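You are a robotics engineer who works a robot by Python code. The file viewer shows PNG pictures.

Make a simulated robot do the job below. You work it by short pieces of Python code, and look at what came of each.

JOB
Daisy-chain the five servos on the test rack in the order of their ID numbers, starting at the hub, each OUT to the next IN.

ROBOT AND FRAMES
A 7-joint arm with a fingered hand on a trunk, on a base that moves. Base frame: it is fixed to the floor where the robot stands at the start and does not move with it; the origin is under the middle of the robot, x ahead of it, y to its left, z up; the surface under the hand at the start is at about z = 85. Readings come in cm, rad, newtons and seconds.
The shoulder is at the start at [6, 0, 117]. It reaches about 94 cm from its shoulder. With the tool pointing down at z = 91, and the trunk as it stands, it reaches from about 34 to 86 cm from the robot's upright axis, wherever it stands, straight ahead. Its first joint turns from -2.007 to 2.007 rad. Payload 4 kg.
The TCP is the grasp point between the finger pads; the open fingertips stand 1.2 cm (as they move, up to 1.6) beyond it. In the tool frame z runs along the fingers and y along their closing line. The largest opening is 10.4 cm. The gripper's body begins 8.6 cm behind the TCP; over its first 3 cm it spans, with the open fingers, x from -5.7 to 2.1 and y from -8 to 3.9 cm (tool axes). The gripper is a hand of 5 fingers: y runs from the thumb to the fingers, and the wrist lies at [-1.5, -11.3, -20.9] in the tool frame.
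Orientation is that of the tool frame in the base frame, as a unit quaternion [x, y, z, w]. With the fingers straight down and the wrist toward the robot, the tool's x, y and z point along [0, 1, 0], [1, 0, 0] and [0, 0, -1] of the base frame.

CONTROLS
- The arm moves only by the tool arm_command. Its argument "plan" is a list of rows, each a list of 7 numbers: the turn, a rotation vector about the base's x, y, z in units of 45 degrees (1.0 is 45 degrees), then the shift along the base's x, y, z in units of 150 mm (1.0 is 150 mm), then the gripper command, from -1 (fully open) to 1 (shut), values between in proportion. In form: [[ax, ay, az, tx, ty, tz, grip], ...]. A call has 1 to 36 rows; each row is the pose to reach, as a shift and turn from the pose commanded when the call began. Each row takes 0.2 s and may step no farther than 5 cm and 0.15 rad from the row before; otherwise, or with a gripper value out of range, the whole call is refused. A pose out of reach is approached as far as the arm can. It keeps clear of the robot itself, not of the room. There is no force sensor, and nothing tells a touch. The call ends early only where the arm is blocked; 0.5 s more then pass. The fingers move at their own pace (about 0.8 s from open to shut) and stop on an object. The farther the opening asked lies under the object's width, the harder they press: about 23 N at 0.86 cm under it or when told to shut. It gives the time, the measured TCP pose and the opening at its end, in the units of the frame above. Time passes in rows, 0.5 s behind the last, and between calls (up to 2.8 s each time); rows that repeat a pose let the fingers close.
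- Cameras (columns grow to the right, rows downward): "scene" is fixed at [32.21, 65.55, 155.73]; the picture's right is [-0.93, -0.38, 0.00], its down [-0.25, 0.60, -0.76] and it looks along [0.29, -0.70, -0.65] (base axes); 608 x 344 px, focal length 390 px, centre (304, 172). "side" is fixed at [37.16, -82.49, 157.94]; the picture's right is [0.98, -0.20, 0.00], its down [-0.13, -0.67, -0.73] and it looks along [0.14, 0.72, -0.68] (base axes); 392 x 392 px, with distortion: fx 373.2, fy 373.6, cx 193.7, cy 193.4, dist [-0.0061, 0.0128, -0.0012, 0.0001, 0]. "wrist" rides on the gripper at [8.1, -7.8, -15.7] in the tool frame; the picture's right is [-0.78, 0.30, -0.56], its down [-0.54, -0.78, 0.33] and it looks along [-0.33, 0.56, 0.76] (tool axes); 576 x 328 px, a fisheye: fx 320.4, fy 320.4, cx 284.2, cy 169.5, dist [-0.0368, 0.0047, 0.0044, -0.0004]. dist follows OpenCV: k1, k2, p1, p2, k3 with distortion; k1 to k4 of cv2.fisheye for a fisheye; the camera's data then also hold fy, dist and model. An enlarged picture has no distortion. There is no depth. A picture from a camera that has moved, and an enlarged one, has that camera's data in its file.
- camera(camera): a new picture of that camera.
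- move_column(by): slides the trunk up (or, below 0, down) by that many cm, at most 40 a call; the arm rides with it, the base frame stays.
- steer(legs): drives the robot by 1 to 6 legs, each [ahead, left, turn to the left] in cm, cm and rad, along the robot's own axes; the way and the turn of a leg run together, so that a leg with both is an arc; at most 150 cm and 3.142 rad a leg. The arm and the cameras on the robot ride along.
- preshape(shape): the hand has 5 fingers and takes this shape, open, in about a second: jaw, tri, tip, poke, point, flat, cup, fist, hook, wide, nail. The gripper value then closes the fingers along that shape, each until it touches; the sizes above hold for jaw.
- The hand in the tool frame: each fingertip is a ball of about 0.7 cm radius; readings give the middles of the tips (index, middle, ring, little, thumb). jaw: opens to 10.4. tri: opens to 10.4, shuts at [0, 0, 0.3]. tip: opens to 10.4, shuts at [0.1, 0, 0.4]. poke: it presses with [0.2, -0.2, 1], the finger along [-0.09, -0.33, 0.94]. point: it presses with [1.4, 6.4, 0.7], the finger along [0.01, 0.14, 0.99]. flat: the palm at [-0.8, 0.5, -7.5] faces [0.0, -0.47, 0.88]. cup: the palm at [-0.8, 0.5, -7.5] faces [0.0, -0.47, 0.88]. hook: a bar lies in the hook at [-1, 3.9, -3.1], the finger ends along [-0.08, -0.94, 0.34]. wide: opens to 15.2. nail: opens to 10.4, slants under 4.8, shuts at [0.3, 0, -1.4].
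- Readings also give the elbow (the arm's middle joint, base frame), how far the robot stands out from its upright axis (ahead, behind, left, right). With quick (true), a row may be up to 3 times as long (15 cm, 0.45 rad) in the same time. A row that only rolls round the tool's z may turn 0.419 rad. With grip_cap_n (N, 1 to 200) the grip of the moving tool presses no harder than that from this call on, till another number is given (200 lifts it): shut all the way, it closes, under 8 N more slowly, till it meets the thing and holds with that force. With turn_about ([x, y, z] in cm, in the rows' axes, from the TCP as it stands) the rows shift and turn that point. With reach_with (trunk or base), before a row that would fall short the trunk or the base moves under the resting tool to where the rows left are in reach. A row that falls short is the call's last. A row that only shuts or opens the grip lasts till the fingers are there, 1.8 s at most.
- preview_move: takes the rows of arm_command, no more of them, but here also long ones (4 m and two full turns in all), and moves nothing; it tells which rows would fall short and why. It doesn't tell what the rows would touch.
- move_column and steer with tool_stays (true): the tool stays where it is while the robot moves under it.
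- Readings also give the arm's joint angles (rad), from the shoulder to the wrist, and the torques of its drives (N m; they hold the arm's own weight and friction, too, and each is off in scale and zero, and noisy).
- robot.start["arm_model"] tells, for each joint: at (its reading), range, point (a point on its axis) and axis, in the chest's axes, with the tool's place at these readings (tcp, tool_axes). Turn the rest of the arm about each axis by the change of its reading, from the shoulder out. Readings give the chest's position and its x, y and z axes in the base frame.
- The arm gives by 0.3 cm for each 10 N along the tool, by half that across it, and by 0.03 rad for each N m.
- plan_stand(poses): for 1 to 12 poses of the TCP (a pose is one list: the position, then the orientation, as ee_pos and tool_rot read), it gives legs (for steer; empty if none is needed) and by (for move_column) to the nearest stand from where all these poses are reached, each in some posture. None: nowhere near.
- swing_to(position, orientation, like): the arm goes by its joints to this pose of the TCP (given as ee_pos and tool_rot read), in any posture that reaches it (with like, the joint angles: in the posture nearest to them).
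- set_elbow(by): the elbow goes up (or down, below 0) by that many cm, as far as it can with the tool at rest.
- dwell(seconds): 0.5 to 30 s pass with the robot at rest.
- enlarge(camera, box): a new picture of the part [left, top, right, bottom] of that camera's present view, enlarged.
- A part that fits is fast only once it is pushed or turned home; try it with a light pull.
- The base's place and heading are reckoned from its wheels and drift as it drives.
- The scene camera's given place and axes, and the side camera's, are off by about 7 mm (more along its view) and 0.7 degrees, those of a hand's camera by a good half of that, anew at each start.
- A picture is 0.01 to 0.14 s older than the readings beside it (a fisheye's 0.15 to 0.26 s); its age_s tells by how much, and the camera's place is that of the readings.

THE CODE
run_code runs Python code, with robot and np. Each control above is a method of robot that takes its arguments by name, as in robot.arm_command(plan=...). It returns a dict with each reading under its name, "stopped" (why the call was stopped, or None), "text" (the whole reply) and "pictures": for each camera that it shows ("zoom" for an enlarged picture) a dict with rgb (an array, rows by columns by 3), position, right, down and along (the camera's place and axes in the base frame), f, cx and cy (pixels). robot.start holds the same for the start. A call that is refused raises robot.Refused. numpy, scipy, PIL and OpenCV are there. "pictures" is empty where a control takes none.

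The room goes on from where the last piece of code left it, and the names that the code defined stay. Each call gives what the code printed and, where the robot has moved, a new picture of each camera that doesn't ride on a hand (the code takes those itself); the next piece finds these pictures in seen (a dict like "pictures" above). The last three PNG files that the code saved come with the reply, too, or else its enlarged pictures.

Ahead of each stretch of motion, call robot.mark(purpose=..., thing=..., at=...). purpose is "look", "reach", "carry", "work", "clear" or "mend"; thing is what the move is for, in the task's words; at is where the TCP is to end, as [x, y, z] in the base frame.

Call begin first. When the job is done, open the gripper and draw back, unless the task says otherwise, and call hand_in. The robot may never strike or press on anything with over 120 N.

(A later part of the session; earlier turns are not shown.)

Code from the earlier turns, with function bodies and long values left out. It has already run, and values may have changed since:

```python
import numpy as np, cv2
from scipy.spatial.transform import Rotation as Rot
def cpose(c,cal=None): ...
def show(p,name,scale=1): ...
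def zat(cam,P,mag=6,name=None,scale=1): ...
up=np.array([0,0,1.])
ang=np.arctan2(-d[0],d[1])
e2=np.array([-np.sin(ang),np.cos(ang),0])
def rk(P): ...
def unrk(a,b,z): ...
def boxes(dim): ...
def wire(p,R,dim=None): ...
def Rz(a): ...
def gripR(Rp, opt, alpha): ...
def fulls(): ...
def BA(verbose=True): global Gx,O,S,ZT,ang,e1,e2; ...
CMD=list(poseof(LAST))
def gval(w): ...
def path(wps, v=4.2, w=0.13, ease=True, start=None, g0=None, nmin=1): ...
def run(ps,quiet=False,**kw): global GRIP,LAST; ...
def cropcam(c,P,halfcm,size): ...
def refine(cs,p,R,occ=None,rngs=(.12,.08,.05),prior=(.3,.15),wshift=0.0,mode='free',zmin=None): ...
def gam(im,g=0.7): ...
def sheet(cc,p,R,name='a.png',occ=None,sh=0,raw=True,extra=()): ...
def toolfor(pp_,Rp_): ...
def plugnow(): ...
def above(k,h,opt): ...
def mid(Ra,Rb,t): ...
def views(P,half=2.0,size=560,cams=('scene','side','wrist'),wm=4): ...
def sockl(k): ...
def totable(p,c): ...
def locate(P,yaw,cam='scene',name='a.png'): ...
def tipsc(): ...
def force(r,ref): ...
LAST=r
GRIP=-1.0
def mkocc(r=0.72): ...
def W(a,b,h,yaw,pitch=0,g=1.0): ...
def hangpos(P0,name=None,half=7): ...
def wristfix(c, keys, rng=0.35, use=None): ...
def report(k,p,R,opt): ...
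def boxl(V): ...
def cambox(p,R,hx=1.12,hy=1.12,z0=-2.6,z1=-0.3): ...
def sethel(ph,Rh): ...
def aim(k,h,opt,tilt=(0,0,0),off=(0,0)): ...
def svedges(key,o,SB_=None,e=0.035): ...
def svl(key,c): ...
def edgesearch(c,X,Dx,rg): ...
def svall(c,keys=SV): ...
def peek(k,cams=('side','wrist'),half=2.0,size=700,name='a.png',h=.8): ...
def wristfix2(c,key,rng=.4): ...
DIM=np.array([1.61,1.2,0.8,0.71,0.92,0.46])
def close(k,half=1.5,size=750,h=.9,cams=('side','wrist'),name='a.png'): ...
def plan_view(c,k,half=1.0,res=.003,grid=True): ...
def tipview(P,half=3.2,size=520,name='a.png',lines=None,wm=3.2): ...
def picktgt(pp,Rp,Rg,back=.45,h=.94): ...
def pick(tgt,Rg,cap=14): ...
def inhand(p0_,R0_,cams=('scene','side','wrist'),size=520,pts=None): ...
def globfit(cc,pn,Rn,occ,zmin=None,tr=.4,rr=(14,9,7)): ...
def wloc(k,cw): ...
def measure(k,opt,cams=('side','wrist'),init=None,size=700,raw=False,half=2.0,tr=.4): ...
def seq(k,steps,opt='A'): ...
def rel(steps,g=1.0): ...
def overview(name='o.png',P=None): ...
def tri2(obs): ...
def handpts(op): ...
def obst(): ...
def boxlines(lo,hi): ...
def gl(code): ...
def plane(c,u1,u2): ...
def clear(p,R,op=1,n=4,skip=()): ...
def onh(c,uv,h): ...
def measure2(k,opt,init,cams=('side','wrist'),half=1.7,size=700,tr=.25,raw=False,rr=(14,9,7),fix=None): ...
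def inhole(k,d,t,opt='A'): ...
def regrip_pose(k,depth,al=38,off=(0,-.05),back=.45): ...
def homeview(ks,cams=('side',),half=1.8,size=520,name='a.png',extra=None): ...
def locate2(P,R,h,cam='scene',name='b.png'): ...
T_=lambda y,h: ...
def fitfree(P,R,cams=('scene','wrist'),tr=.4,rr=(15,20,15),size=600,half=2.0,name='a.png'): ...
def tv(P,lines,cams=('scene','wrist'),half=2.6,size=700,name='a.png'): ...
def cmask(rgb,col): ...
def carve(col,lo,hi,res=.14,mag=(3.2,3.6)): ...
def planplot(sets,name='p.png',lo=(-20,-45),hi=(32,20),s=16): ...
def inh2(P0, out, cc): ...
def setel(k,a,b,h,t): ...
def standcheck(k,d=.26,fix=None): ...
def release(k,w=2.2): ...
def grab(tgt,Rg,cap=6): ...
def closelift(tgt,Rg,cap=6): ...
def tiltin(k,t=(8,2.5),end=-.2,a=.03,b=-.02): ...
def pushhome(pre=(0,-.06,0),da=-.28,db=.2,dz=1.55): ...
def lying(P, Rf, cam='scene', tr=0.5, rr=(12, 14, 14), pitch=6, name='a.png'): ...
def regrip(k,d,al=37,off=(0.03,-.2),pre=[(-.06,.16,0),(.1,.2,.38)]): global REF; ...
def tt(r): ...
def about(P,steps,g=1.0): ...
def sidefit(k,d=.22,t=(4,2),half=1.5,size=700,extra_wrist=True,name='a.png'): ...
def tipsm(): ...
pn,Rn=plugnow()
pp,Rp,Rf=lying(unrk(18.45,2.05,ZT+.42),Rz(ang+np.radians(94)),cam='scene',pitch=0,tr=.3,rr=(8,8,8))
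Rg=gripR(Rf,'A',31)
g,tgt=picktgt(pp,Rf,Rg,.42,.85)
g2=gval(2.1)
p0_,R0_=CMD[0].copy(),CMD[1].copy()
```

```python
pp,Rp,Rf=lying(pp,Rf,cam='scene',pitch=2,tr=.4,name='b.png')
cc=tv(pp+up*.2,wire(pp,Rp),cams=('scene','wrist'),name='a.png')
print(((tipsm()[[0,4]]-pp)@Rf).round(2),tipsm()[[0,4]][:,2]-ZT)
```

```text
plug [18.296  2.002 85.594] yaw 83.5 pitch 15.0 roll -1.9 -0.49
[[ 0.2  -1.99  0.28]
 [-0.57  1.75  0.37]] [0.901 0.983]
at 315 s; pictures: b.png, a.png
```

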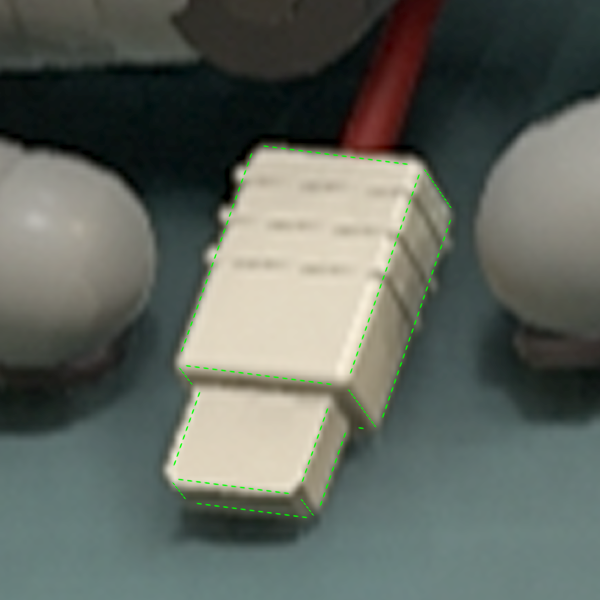

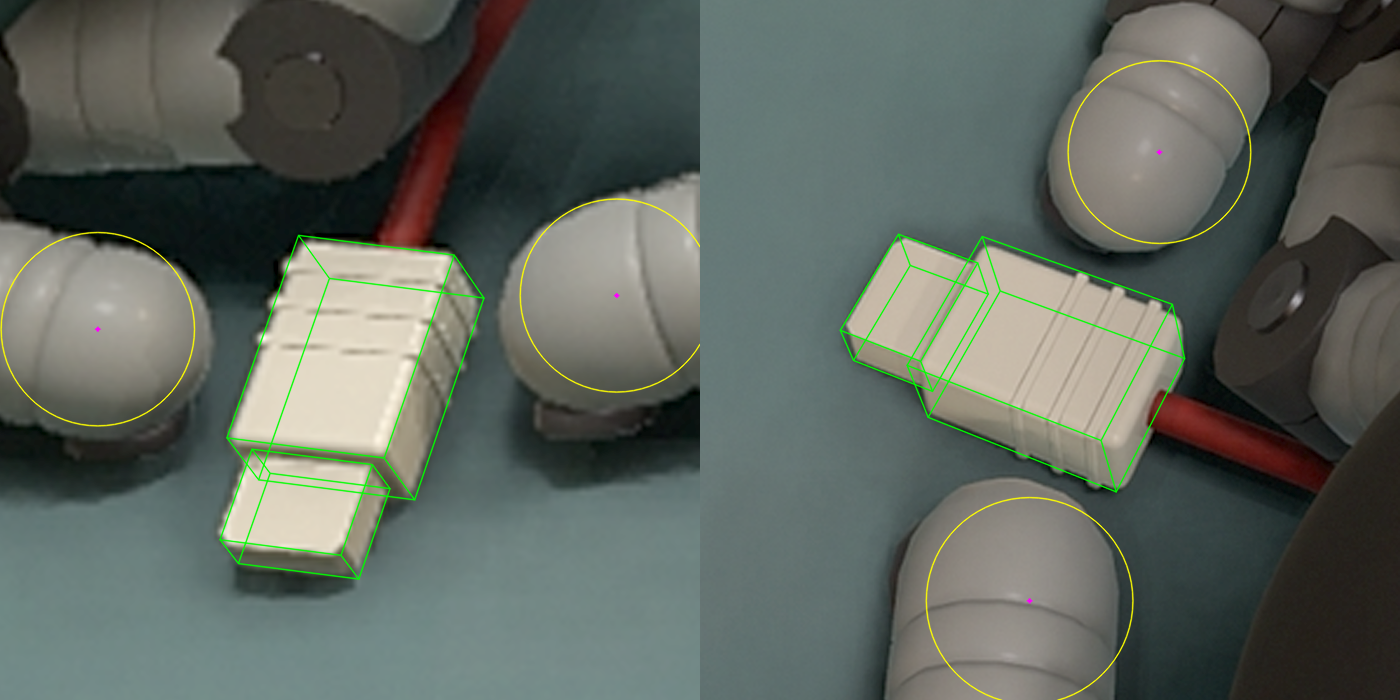

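```python
Rg=gripR(Rf,'A',24); g,tgt=picktgt(pp,Rf,Rg,.4,.85); tgt=tgt-.08*e2
print(rk(tgt),clear(tgt-up*.3,Rg,1,4))
p0_,R0_=CMD[0].copy(),CMD[1].copy(); g2=GRIP
run([((p0_+tgt)/2+up*.25,mid(R0_,Rg,.5),g2),(tgt+up*.15,Rg,g2),(tgt-up*.08,Rg,g2)])
print(((tipsm()[[0,4]]-pp)@Rf).round(2),tipsm()[[0,4]][:,2]-ZT)
```

```text
[18.291  1.871 84.428] [(-0.36, 'table', 'nails'), (1.01, 'plate', 'thumb'), (1.83, 'HUB', 'thumb'), (2.55, 'HUBf', 'thumb')]
t 316.5 tcp [18.33   1.828 84.42 ] err [ 0.039 -0.043  0.072] rot [ 0.09  0.28 -0.11] w 2.15 tips [0.29, 1.84, -1.44] [0.26, -1.98, -1.54] 
 q [0.279, 1.208, 0.424, 1.342, 2.068, 0.035, -2.061] tau [-0.94, -27.53, 4.26, -3.83, 0.05, 0.69, 0.01] elbow [-16. -15. 130.]
["joints allow a turn about the tool's z of: [1.92, -0.175]"]
[[-0.5  -1.9   0.25]
 [-0.56  1.92  0.35]] [0.868 0.963]
at 316 s; pictures: scene, side
```

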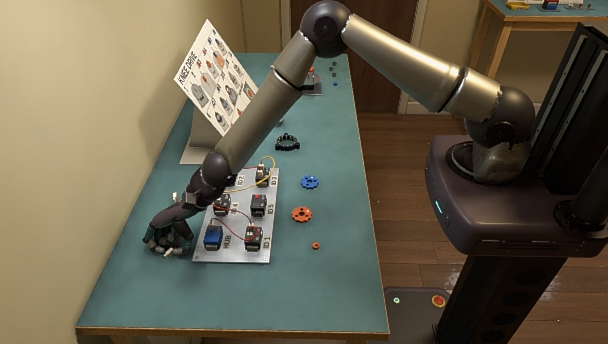

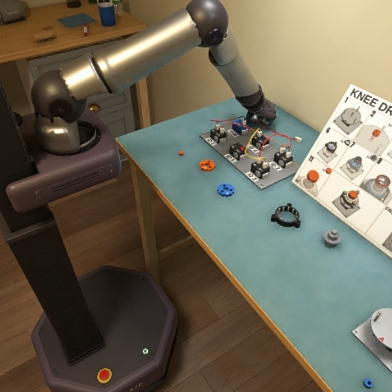

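```python
pp,Rp,Rf=lying(pp,Rf,cam='scene',pitch=14,tr=.3,name='b.png',rr=(8,8,8))
cc=tv(pp+up*.2,wire(pp,Rp),cams=('scene','wrist'),name='a.png')
print(((tipsm()[[0,4]]-pp)@Rp).round(2),tipsm()[[0,4]][:,2]-ZT)
```

```text
plug [18.126  1.616 85.55 ] yaw 80.2 pitch 11.0 roll 4.0 -0.31
[[-0.04 -2.    0.43]
 [-0.33  1.8   0.21]] [0.868 0.963]
at 316 s; pictures: b.png, a.png
```

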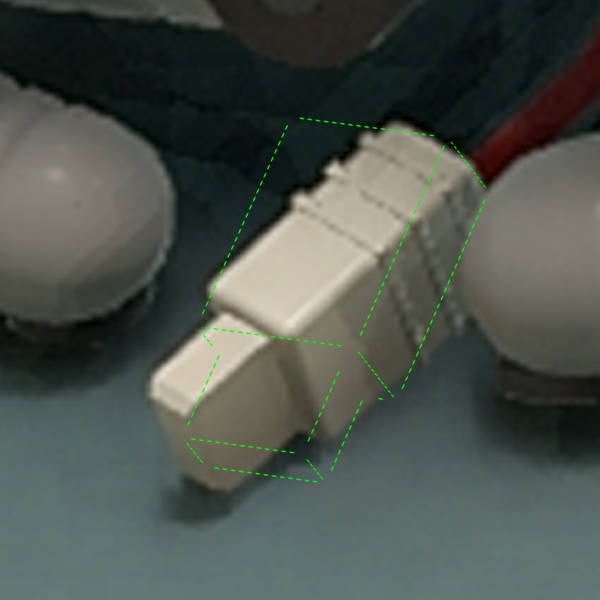

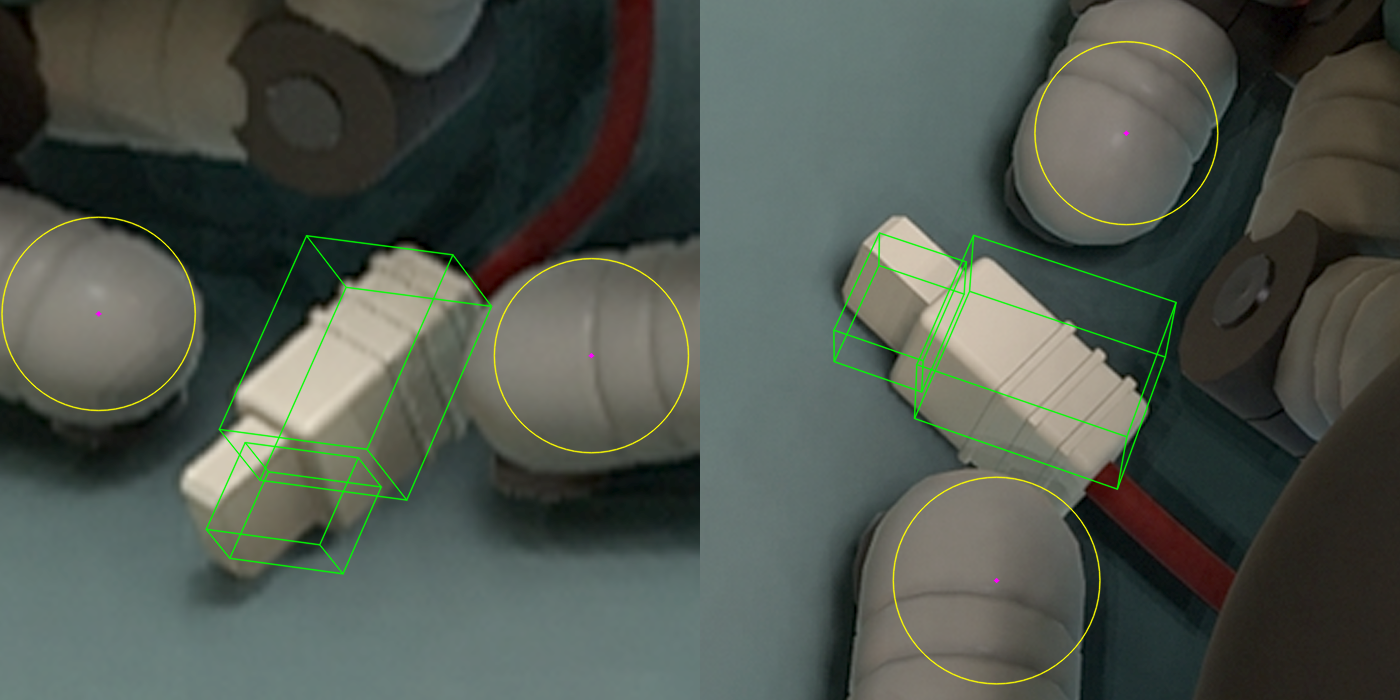

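```python
Re=Rz(ang+np.radians(58))@Rot.from_rotvec([-np.pi/2,0,0]).as_matrix()
def onedge(P,Re,cam='scene',tr=.4,name='b.png'):
    fulls(); c=cropcam(zat(cam,P,6),P,2,600); occ=mkocc(.78); o=cpose(c)[0]; p,R=P,Re
    for t_,r_ in ((tr,(12,12,14)),(.15,(6,6,5))):
        p,R,fv=globfit([c],p,R,occ,None,t_,r_)
        for _ in range(2):
            low=min((V@R.T)[:,2].min() for V in boxes(DIM))-.03; p=o+(p-o)*(ZT-low-o[2])/(p[2]-o[2])
            if _==0: p,R,i=refine([c],p,R,occ,rngs=(.06,.04),prior=(.05,.15))
    yaw=np.arctan2(R[1,0],R[0,0]); print('plug',rk(p),'yaw',np.degrees(yaw-ang).round(1),'pitch',np.degrees(np.arcsin(-R[2,0])).round(1),'off edge',np.degrees(np.arcsin(R[2,2])).round(1),round(fv,2))
    sheet([c],p,R,name,occ=occ,raw=False); return p,R,Rz(yaw)
pe,Re,Rfe=onedge(unrk(18.1,1.7,ZT+.63),Re)
P=unrk(20,-8,ZT+.5); fulls()
show(np.hstack([gam(cropcam(zat(cam,P,3.2),P,11,800)['rgb']) for cam in ('scene','side')]),'a.png')
```

```text
plug [17.913  1.865 85.64 ] yaw 57.0 pitch 2.2 off edge 1.0 -0.44
at 316 s; pictures: b.png, a.png
```

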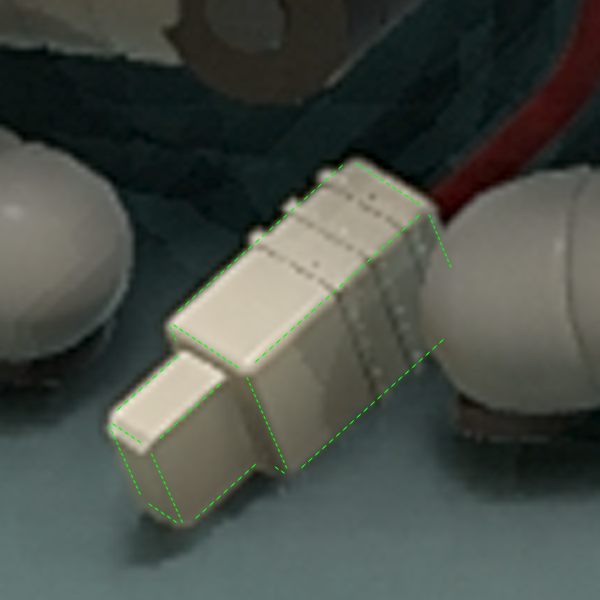

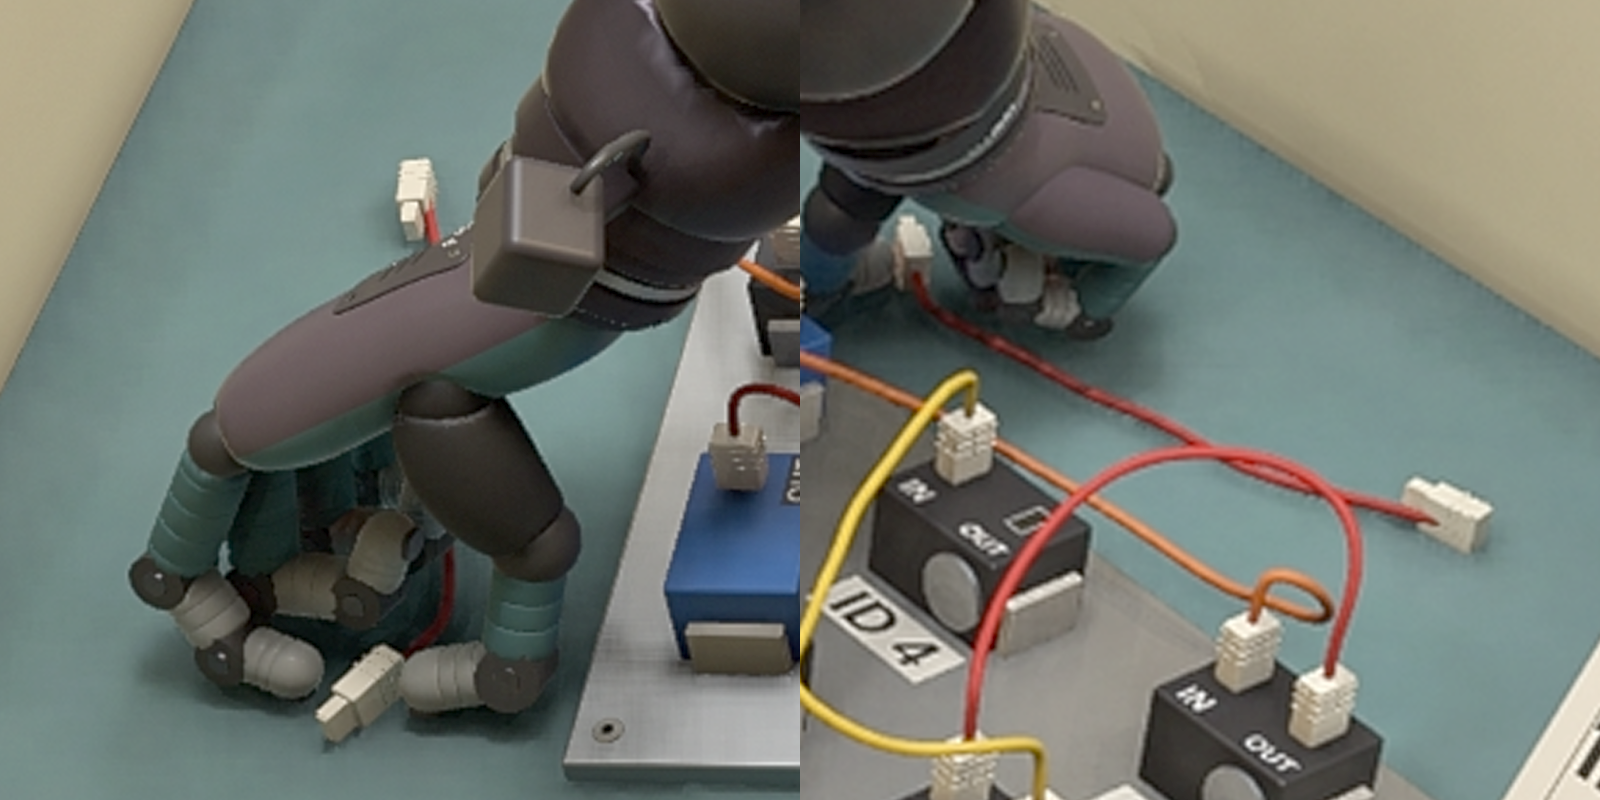

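```python
P=unrk(21.5,-16.5,ZT+.6); fulls()
cs=[cropcam(zat(cam,P,6),P,3,750) for cam in ('scene','side')]
show(np.hstack([gam(c['rgb']) for c in cs]),'a.png')
```

```text
at 316 s; pictures: a.png
```

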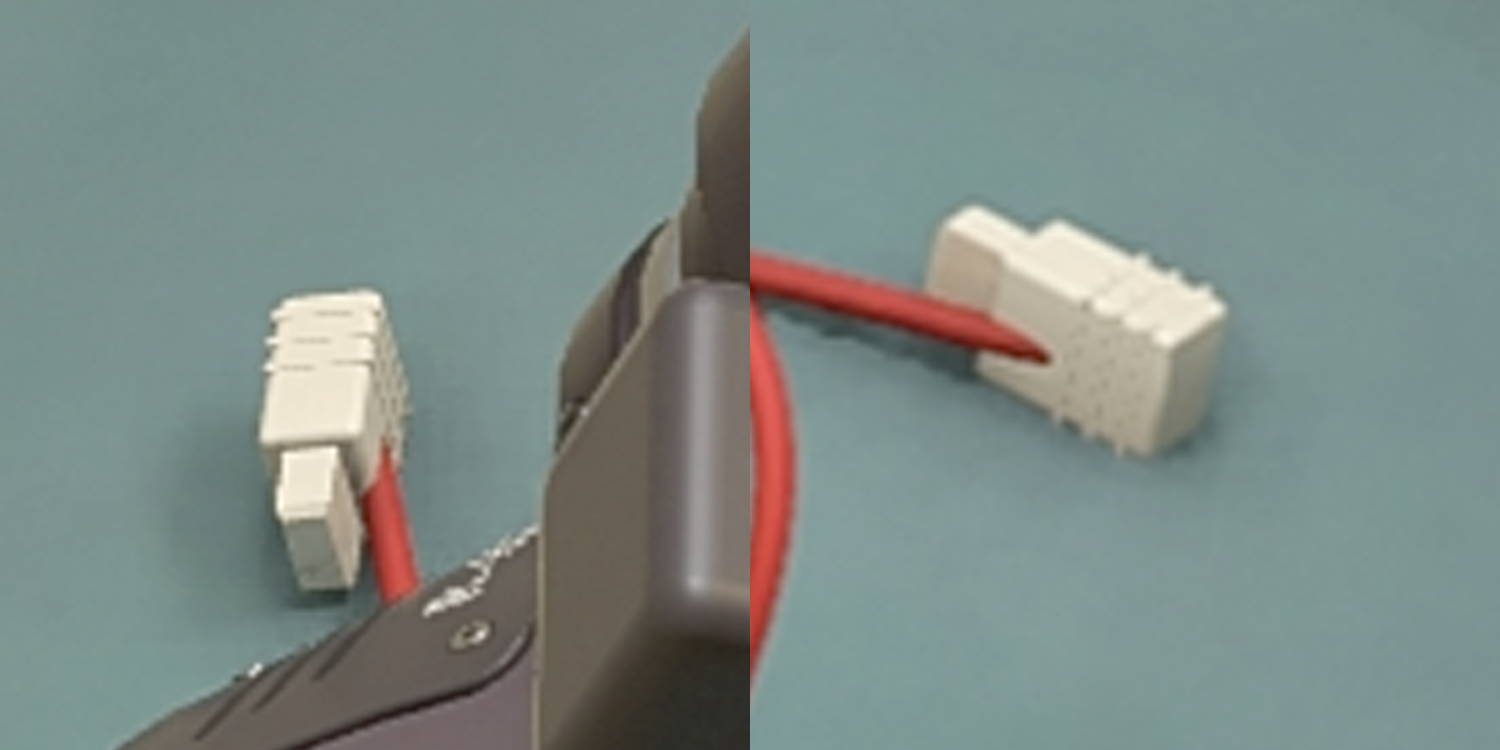

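```python
Rf_=Rz(ang+np.radians(62)); Rg=gripR(Rf_,'A',30); lat=Rfe[:,1]; nn=Rfe[:,0]
th=np.array(LAST['fingertips'])[4]
def thumbat(l,ax,h): return pe*[1,1,0]+lat*l+nn*ax+up*(ZT+h)-Rg@th
p0_,R0_=CMD[0].copy(),CMD[1].copy(); g2=GRIP
ps=path([(p0_+up*.5+lat*.1,mid(R0_,Rg,.2),g2),(thumbat(1.45,-.1,1.72),Rg,g2)],v=1,w=.1,ease=False)
ps+=[(thumbat(l,-.1,1.72),Rg,g2) for l in (1.0,.55,.15,-.1)]
for p,R,_ in ps: print((rk(p)-[0,0,ZT]).round(2),clear(p,R,1,3))
robot.mark(purpose='mend',thing='tip the red plug back onto its flat side',at=[float(x) for x in ps[-1][0]])
run(ps)
```

```text
[18.21  1.93 -0.08] [(0.41, 'table', 'nails'), (1.24, 'plate', 'thumb'), (1.87, 'HUB', 'thumb')]
[18.26  1.99  0.1 ] [(0.6, 'table', 'nails'), (1.39, 'plate', 'thumb'), (1.88, 'HUB', 'thumb')]
[18.39  2.06  0.22] [(0.71, 'table', 'nails'), (1.6, 'plate', 'thumb'), (1.99, 'HUB', 'thumb')]
[18.65  2.12  0.26] [(0.74, 'table', 'nails'), (1.61, 'phub', 'palm2'), (1.9, 'plate', 'thumb')]
[19.02  1.88  0.26] [(0.74, 'table', 'nails'), (1.87, 'phub', 'palm2'), (2.23, 'plate', 'thumb')]
[19.4   1.63  0.26] [(0.74, 'table', 'nails'), (2.17, 'phub', 'palm2'), (2.56, 'plate', 'thumb')]
[19.74  1.41  0.26] [(0.74, 'table', 'nails'), (2.45, 'phub', 'wrist'), (2.85, 'plate', 'thumb')]
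[19.95  1.28  0.26] [(0.74, 'table', 'nails'), (2.51, 'phub', 'wrist'), (3.02, 'plate', 'thumb')]
t 319.1 tcp [19.965  1.176 85.46 ] err [ 0.018 -0.102  0.227] rot [-0.11  0.04  0.22] w 2.15 tips [0.29, 1.84, -1.44] [0.26, -1.98, -1.54] 
 q [-0.188, 1.15, -0.22, 1.405, 2.562, 0.265, -1.676] tau [0.13, -27.17, -1.82, -3.96, 0.02, 0.61, 0.07] elbow [-16.   0. 131.]
["joints allow a turn about the tool's z of: [1.92, -2.269]"]
at 319 s; pictures: scene, side
```

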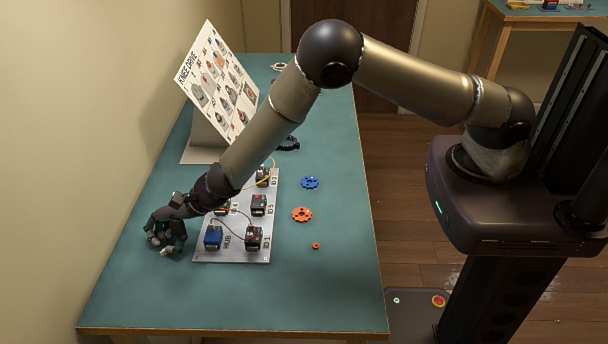

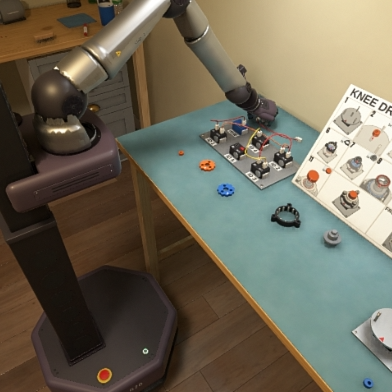

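```python
P=pe-lat*.9-up*.2
cc=tv(P,None,cams=('scene','wrist'),name='a.png',half=3)
```

```text
at 319 s; pictures: a.png
```

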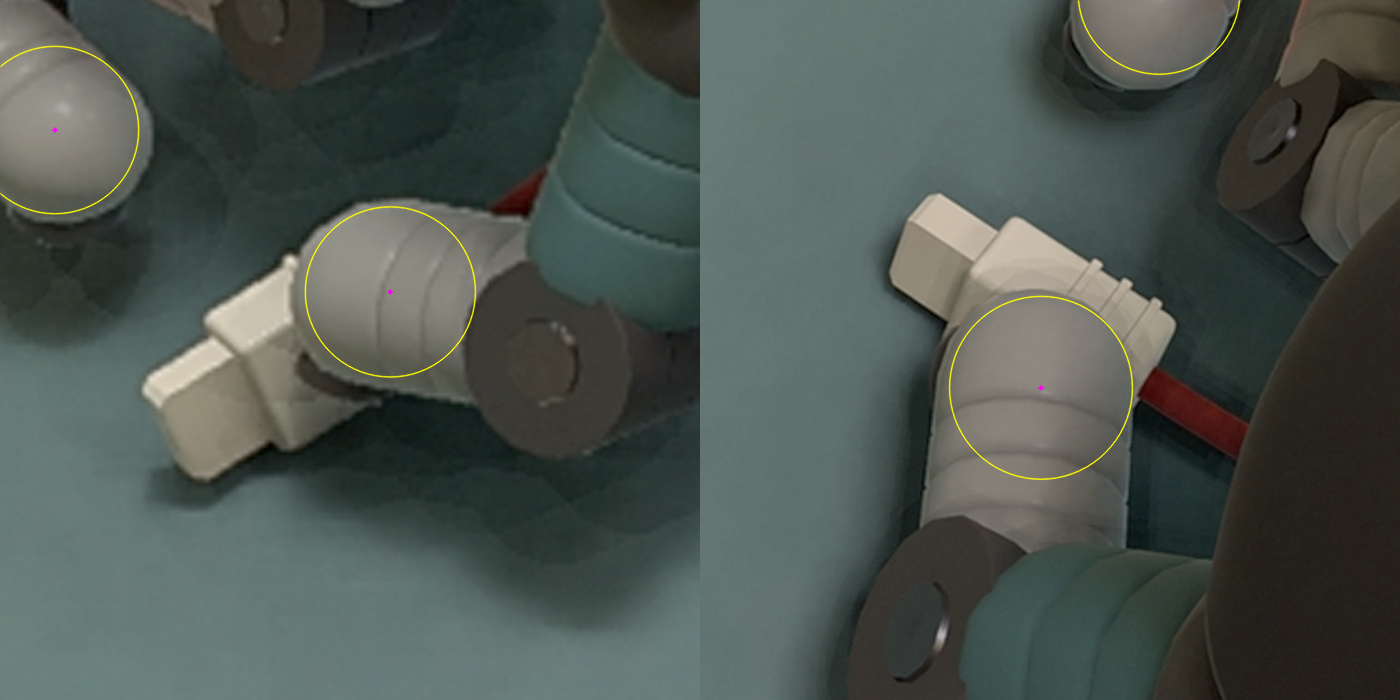

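```python
R1=Rz(ang+np.radians(50))@Rot.from_rotvec([-np.pi/2+np.radians(22),0,0]).as_matrix()
print(R1.round(2))
p1,R1,Rf1=onedge(pe-lat*.7+up*.07,R1,tr=.45)
print(((tipsm()[[0,4]]-p1)@Rf1).round(2),tipsm()[[0,4]][:,2]-ZT)
```

```text
[[ 0.32 -0.36 -0.88]
 [ 0.95  0.12  0.3 ]
 [ 0.   -0.93  0.37]]
plug [18.8    1.379 85.69 ] yaw 45.7 pitch 0.8 off edge 15.6 -0.48
[[ 0.74 -2.87  1.16]
 [-0.41  0.77  1.24]] [1.876 1.949]
at 319 s; pictures: b.png
```

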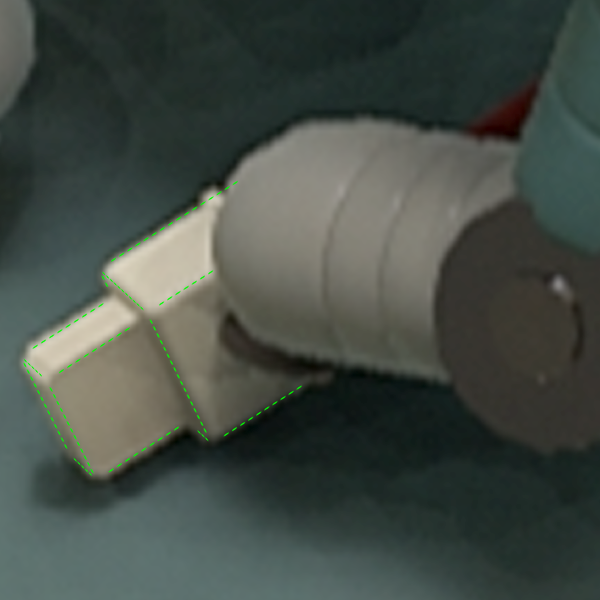

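```python
lat=Rf1[:,1]; nn=Rf1[:,0]; p0_,R0_=CMD[0].copy(),CMD[1].copy()
ps=[(p0_-lat*l+nn*ax-up*d,R0_,GRIP) for l,ax,d in ((.12,.05,.12),(.45,.08,.12),(.8,.1,.12),(1.05,.1,.16))]
run(ps)
```

```text
t 320.3 tcp [20.584  0.536 85.17 ] err [-0.185 -0.081  0.097] rot [-0.11  0.04  0.22] w 2.15 tips [0.29, 1.84, -1.44] [0.26, -1.98, -1.54] 
 q [-0.155, 1.164, -0.192, 1.368, 2.52, 0.246, -1.663] tau [-0.14, -27.0, -2.11, -3.65, 0.15, 0.65, -0.01] elbow [-15.  -1. 131.]
["joints allow a turn about the tool's z of: [1.745, -2.094]"]
at 320 s; pictures: scene, side
```

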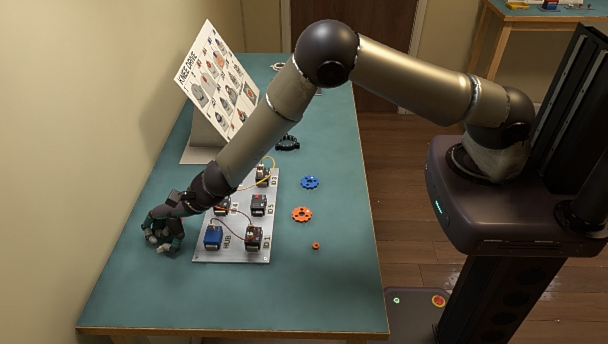

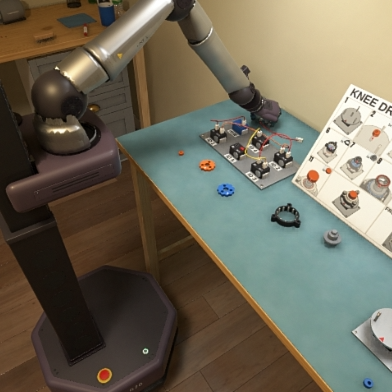

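```python
P=p1-lat*.8-up*.25
cc=tv(P,None,cams=('scene','wrist'),name='a.png',half=3)
```

```text
at 320 s; pictures: a.png
```

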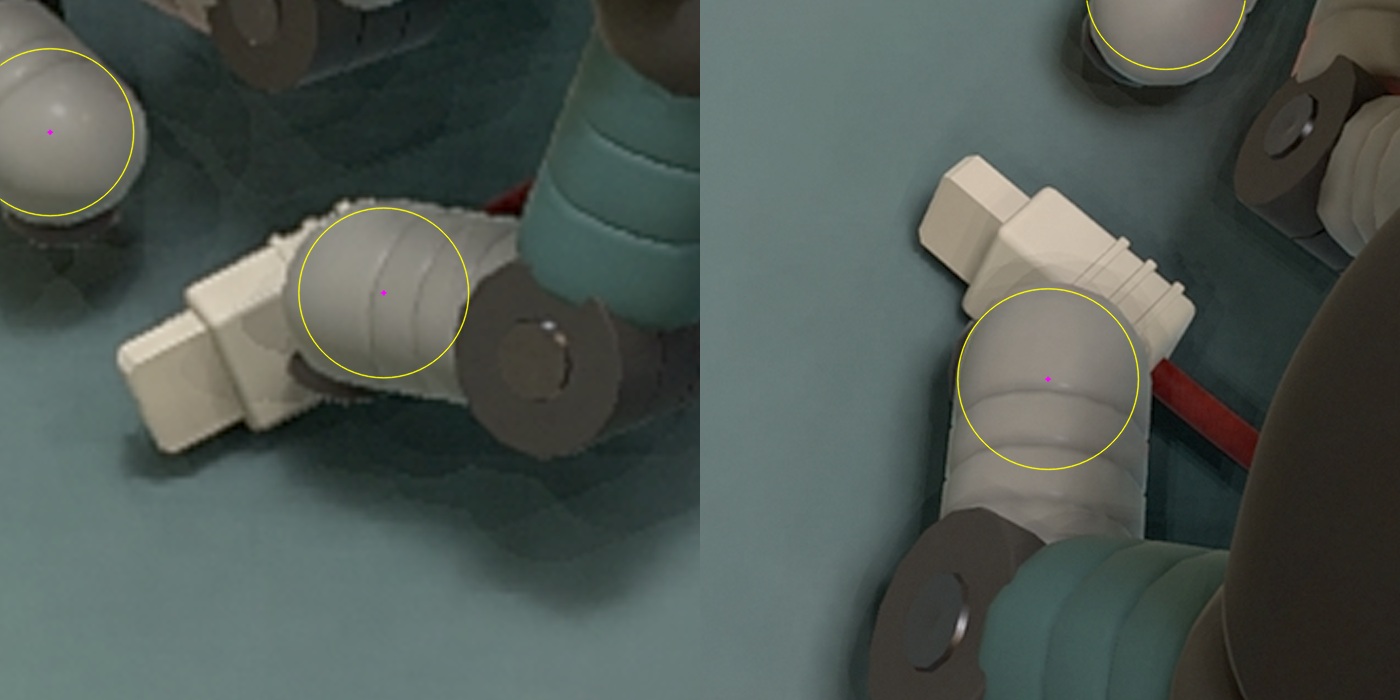

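```python
R2=Rz(ang+np.radians(40))@Rot.from_rotvec([-np.pi/2+np.radians(15),0,0]).as_matrix()
p2,R2,Rf2=onedge(p1-lat*.9,R2,tr=.45)
lat=Rf2[:,1]; nn=Rf2[:,0]; tl=np.arcsin(R2[2,2])
piv=p2-lat*(.4*np.cos(tl)-.62*np.sin(tl)); pu=(piv+lat*.4)*[1,1,0]+up*(ZT+.63); print('upright at',rk(pu))
Rg=gripR(Rz(np.arctan2(nn[1],nn[0])+np.radians(8)),'A',27); ix=np.array(LAST['fingertips'])[0]
def indexat(l,ax,h): return pu*[1,1,0]+lat*l+nn*ax+up*(ZT+h)-Rg@ix
p0_,R0_=CMD[0].copy(),CMD[1].copy(); g2=GRIP
ps=path([(p0_+up*.7+lat*.6,R0_,g2),(indexat(-.15,-.15,2.45),Rg,g2)],v=1.3,w=.1,ease=False)
for p,R,_ in ps+[(indexat(.9,-.15,1.8),Rg,g2)]: print((rk(p)-[0,0,ZT]).round(2),clear(p,R,1,3))
```

```text
plug [19.732  0.654 85.686] yaw 39.5 pitch -0.0 off edge 18.0 -0.49
upright at [19.597  0.817 85.607]
[20.32  1.13  0.82] [(1.3, 'table', 'nails'), (3.17, 'phub', 'wrist'), (3.65, 'plate', 'thumb')]
[19.76  1.5   0.94] [(1.42, 'table', 'nails'), (2.63, 'phub', 'palm2'), (3.35, 'plate', 'thumb')]
[19.15  1.84  1.01] [(1.5, 'table', 'nails'), (2.35, 'phub', 'palm2'), (3.02, 'plate', 'thumb')]
[18.49  2.14  1.04] [(1.52, 'table', 'nails'), (2.08, 'phub', 'palm2'), (2.67, 'plate', 'thumb')]
[17.82  2.95  0.39] [(0.87, 'table', 'nails'), (1.22, 'phub', 'palm2'), (1.83, 'plate', 'thumb')]
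at 320 s; pictures: b.png
```

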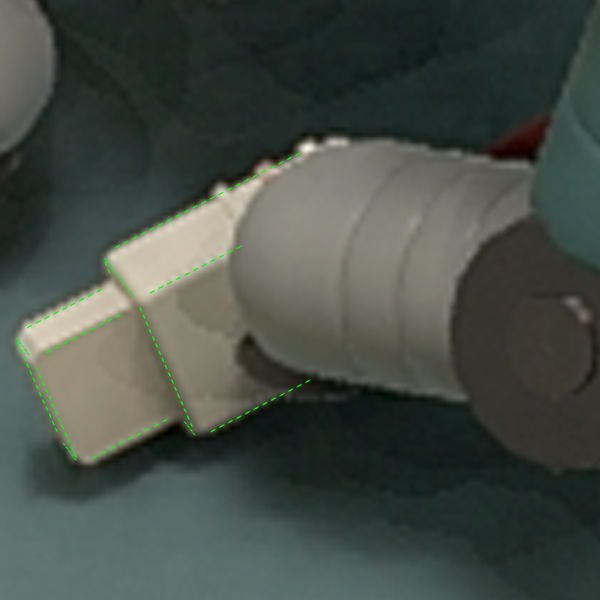

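```python
Rg=gripR(Rz(np.arctan2(nn[1],nn[0])+np.radians(10)),'A',21)
ps=path([(p0_+up*.7+lat*.6,R0_,g2),(indexat(-.15,-.15,2.4),Rg,g2)],v=1.3,w=.1,ease=False)
print(clear(indexat(.9,-.15,1.8),Rg,1,3))
robot.mark(purpose='mend',thing='tip the red plug onto its flat side',at=[float(x) for x in indexat(.9,-.15,1.8)])
run(ps)
```

```text
[(0.84, 'table', 'nails'), (1.75, 'plate', 'thumb'), (2.19, 'phub', 'palm2')]
t 321.7 tcp [18.293  1.735 86.03 ] err [-0.043 -0.251  0.102] rot [ 0.07  0.   -0.23] w 2.15 tips [0.29, 1.84, -1.44] [0.26, -1.98, -1.54] 
 q [-0.473, 1.15, -0.469, 1.424, 2.745, 0.005, -1.513] tau [-0.37, -25.28, -4.77, -3.82, -0.15, 0.34, 0.04] elbow [-19.   9. 131.]
["joints allow a turn about the tool's z of: [1.92, -2.793]"]
at 322 s; pictures: scene, side
```

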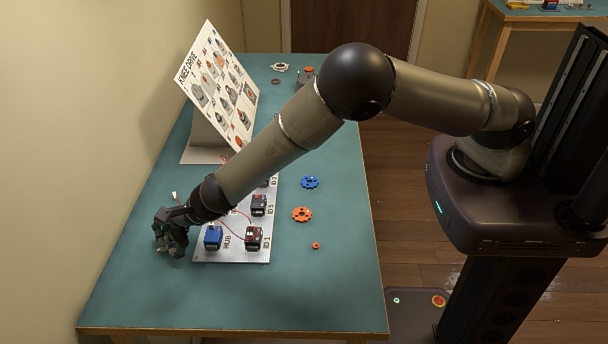

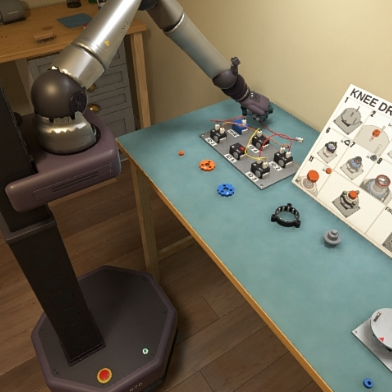

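```python
R3=Rf2@Rot.from_rotvec([-np.pi/2,0,0]).as_matrix()
p3,R3,Rf3=onedge(pu,R3,tr=.45)
print(((tipsm()[[0,4]]-p3)@Rf3).round(2),tipsm()[[0,4]][:,2]-ZT)
cc=tv(p3+up*.5,wire(p3,R3),cams=('scene','wrist'),name='a.png',half=2.6)
```

```text
plug [19.595  0.815 85.634] yaw 36.5 pitch 1.4 off edge 1.5 -0.39
[[-0.33 -0.34  1.84]
 [-1.24  3.37  1.93]] [2.5   2.585]
at 322 s; pictures: b.png, a.png
```

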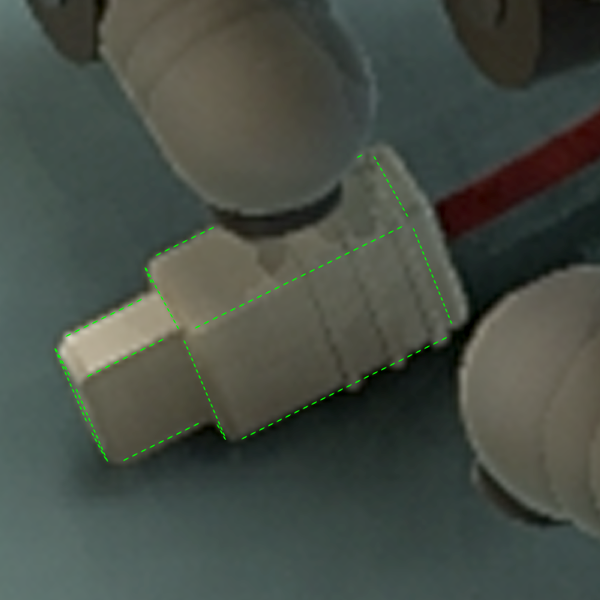

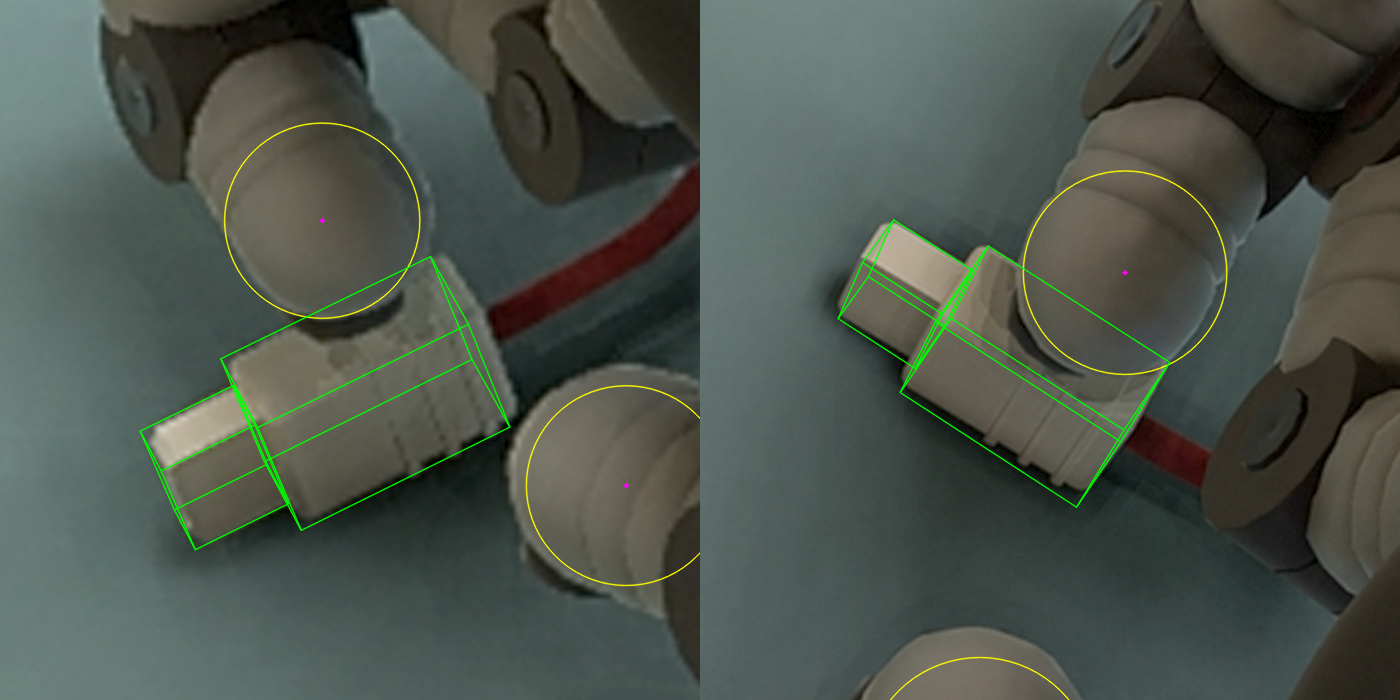

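```python
lat=Rf3[:,1]; nn=Rf3[:,0]; p0_,R0_=CMD[0].copy(),CMD[1].copy()
ps=[(p0_+lat*l+nn*ax-up*d,R0_,GRIP) for l,ax,d in ((.2,.12,.28),(.22,.14,.55),(.25,.14,.62),(.55,.14,.6),(.9,.14,.58),(1.25,.14,.6))]
run(ps)
```

```text
t 323.2 tcp [17.676  3.009 85.29 ] err [-0.03  -0.066 -0.038] rot [-0.08  0.03 -0.24] w 2.09 tips [0.18, 1.8, -1.31] [0.26, -1.98, -1.54] 
 q [-0.518, 1.168, -0.497, 1.438, 2.758, 0.016, -1.482] tau [-0.65, -25.93, -5.06, -3.06, 0.02, 0.36, 0.04] elbow [-20.  10. 131.]
["joints allow a turn about the tool's z of: [1.92, -2.967]"]
at 323 s; pictures: scene, side
```

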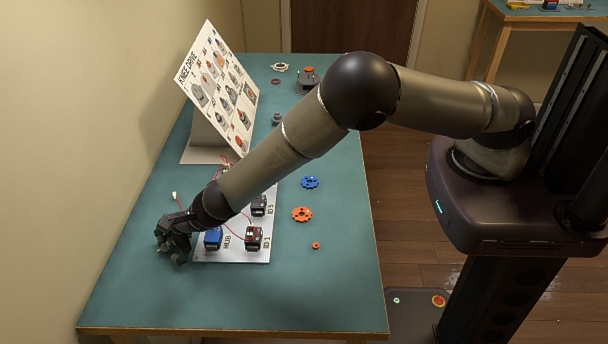

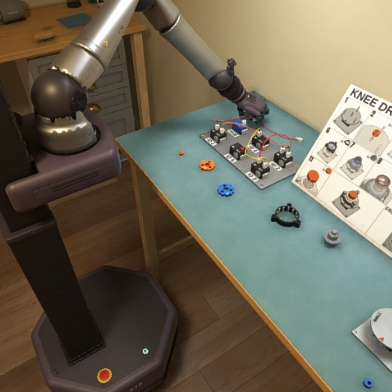

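```python
P=p3+lat*1.0-up*.2
cc=tv(P,None,cams=('scene','wrist'),name='a.png',half=3)
```

```text
at 323 s; pictures: a.png
```

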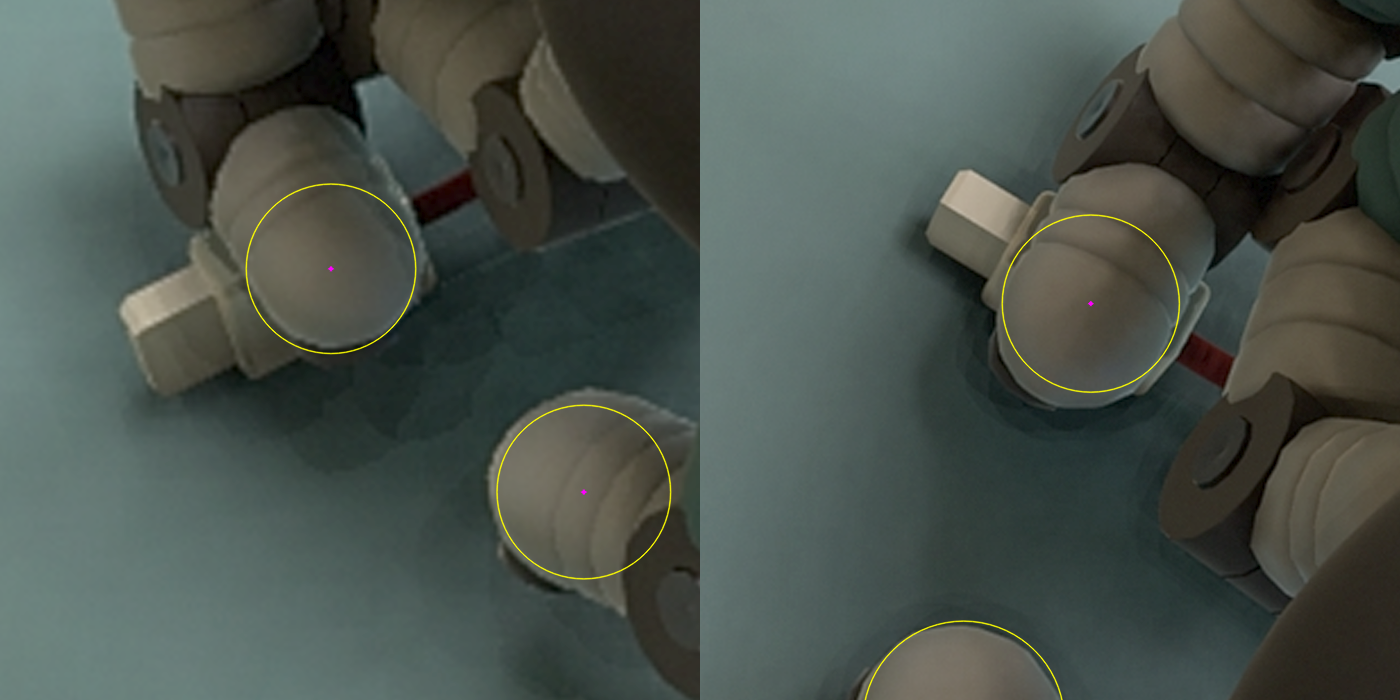

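```python
p4,R4,Rf4=onedge(p3+lat*.25,R3,tr=.4)
print(((tipsm()[[0,4]]-p4)@Rf4).round(2),tipsm()[[0,4]][:,2]-ZT)
```

```text
plug [19.551  0.91  85.623] yaw 35.8 pitch 0.7 off edge 1.2 -0.44
[[-0.16  0.98  0.95]
 [-1.05  4.65  1.2 ]] [1.601 1.845]
at 323 s; pictures: b.png
```

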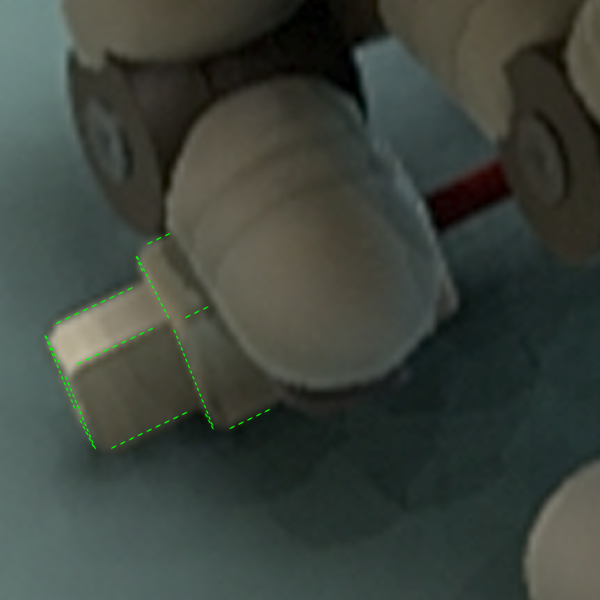

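```python
lat=Rf4[:,1]; nn=Rf4[:,0]; R0_=CMD[1].copy(); ix=np.array([.27,1.84,-1.42]); g2=GRIP
def indexat(l,ax,h): return p4*[1,1,0]+lat*l+nn*ax+up*(ZT+h)-R0_@ix
pts=[(.9,2.25),(0,2.45),(-1.0,2.3),(-1.45,1.5),(-1.4,.9),(-1.12,.88),(-.85,1.22),(-.5,1.55),(-.1,1.78),(.35,1.85)]
ps=[(indexat(l,-.2,h),R0_,g2) for l,h in pts]
print(clear(*ps[4][:2],1,3))
robot.mark(purpose='mend',thing='roll the red plug onto its flat side',at=[float(x) for x in ps[-1][0]])
run(ps)
```

```text
[(-0.03, 'table', 'nails'), (1.95, 'phub', 'palm2'), (2.36, 'plate', 'thumb')]
t 325.7 tcp [17.983  2.34  85.55 ] err [ 0.033 -0.126  0.146] rot [-0.08  0.03 -0.24] w 2.06 tips [0.18, 1.8, -1.31] [0.26, -1.98, -1.54] 
 q [-0.497, 1.164, -0.487, 1.431, 2.717, 0.016, -1.461] tau [-0.47, -26.37, -4.8, -3.36, -0.16, 0.3, 0.05] elbow [-19.  10. 131.]
["joints allow a turn about the tool's z of: [1.92, -2.967]"]
at 326 s; pictures: scene, side
```

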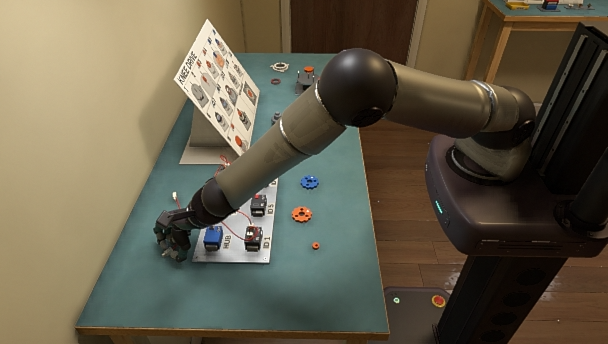

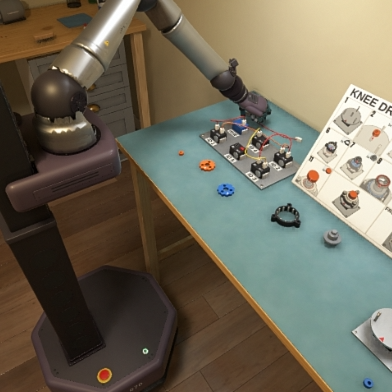

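```python
P=p4+lat*1.0-up*.2
cc=tv(P,None,cams=('scene','wrist'),name='a.png',half=3)
```

```text
at 326 s; pictures: a.png
```

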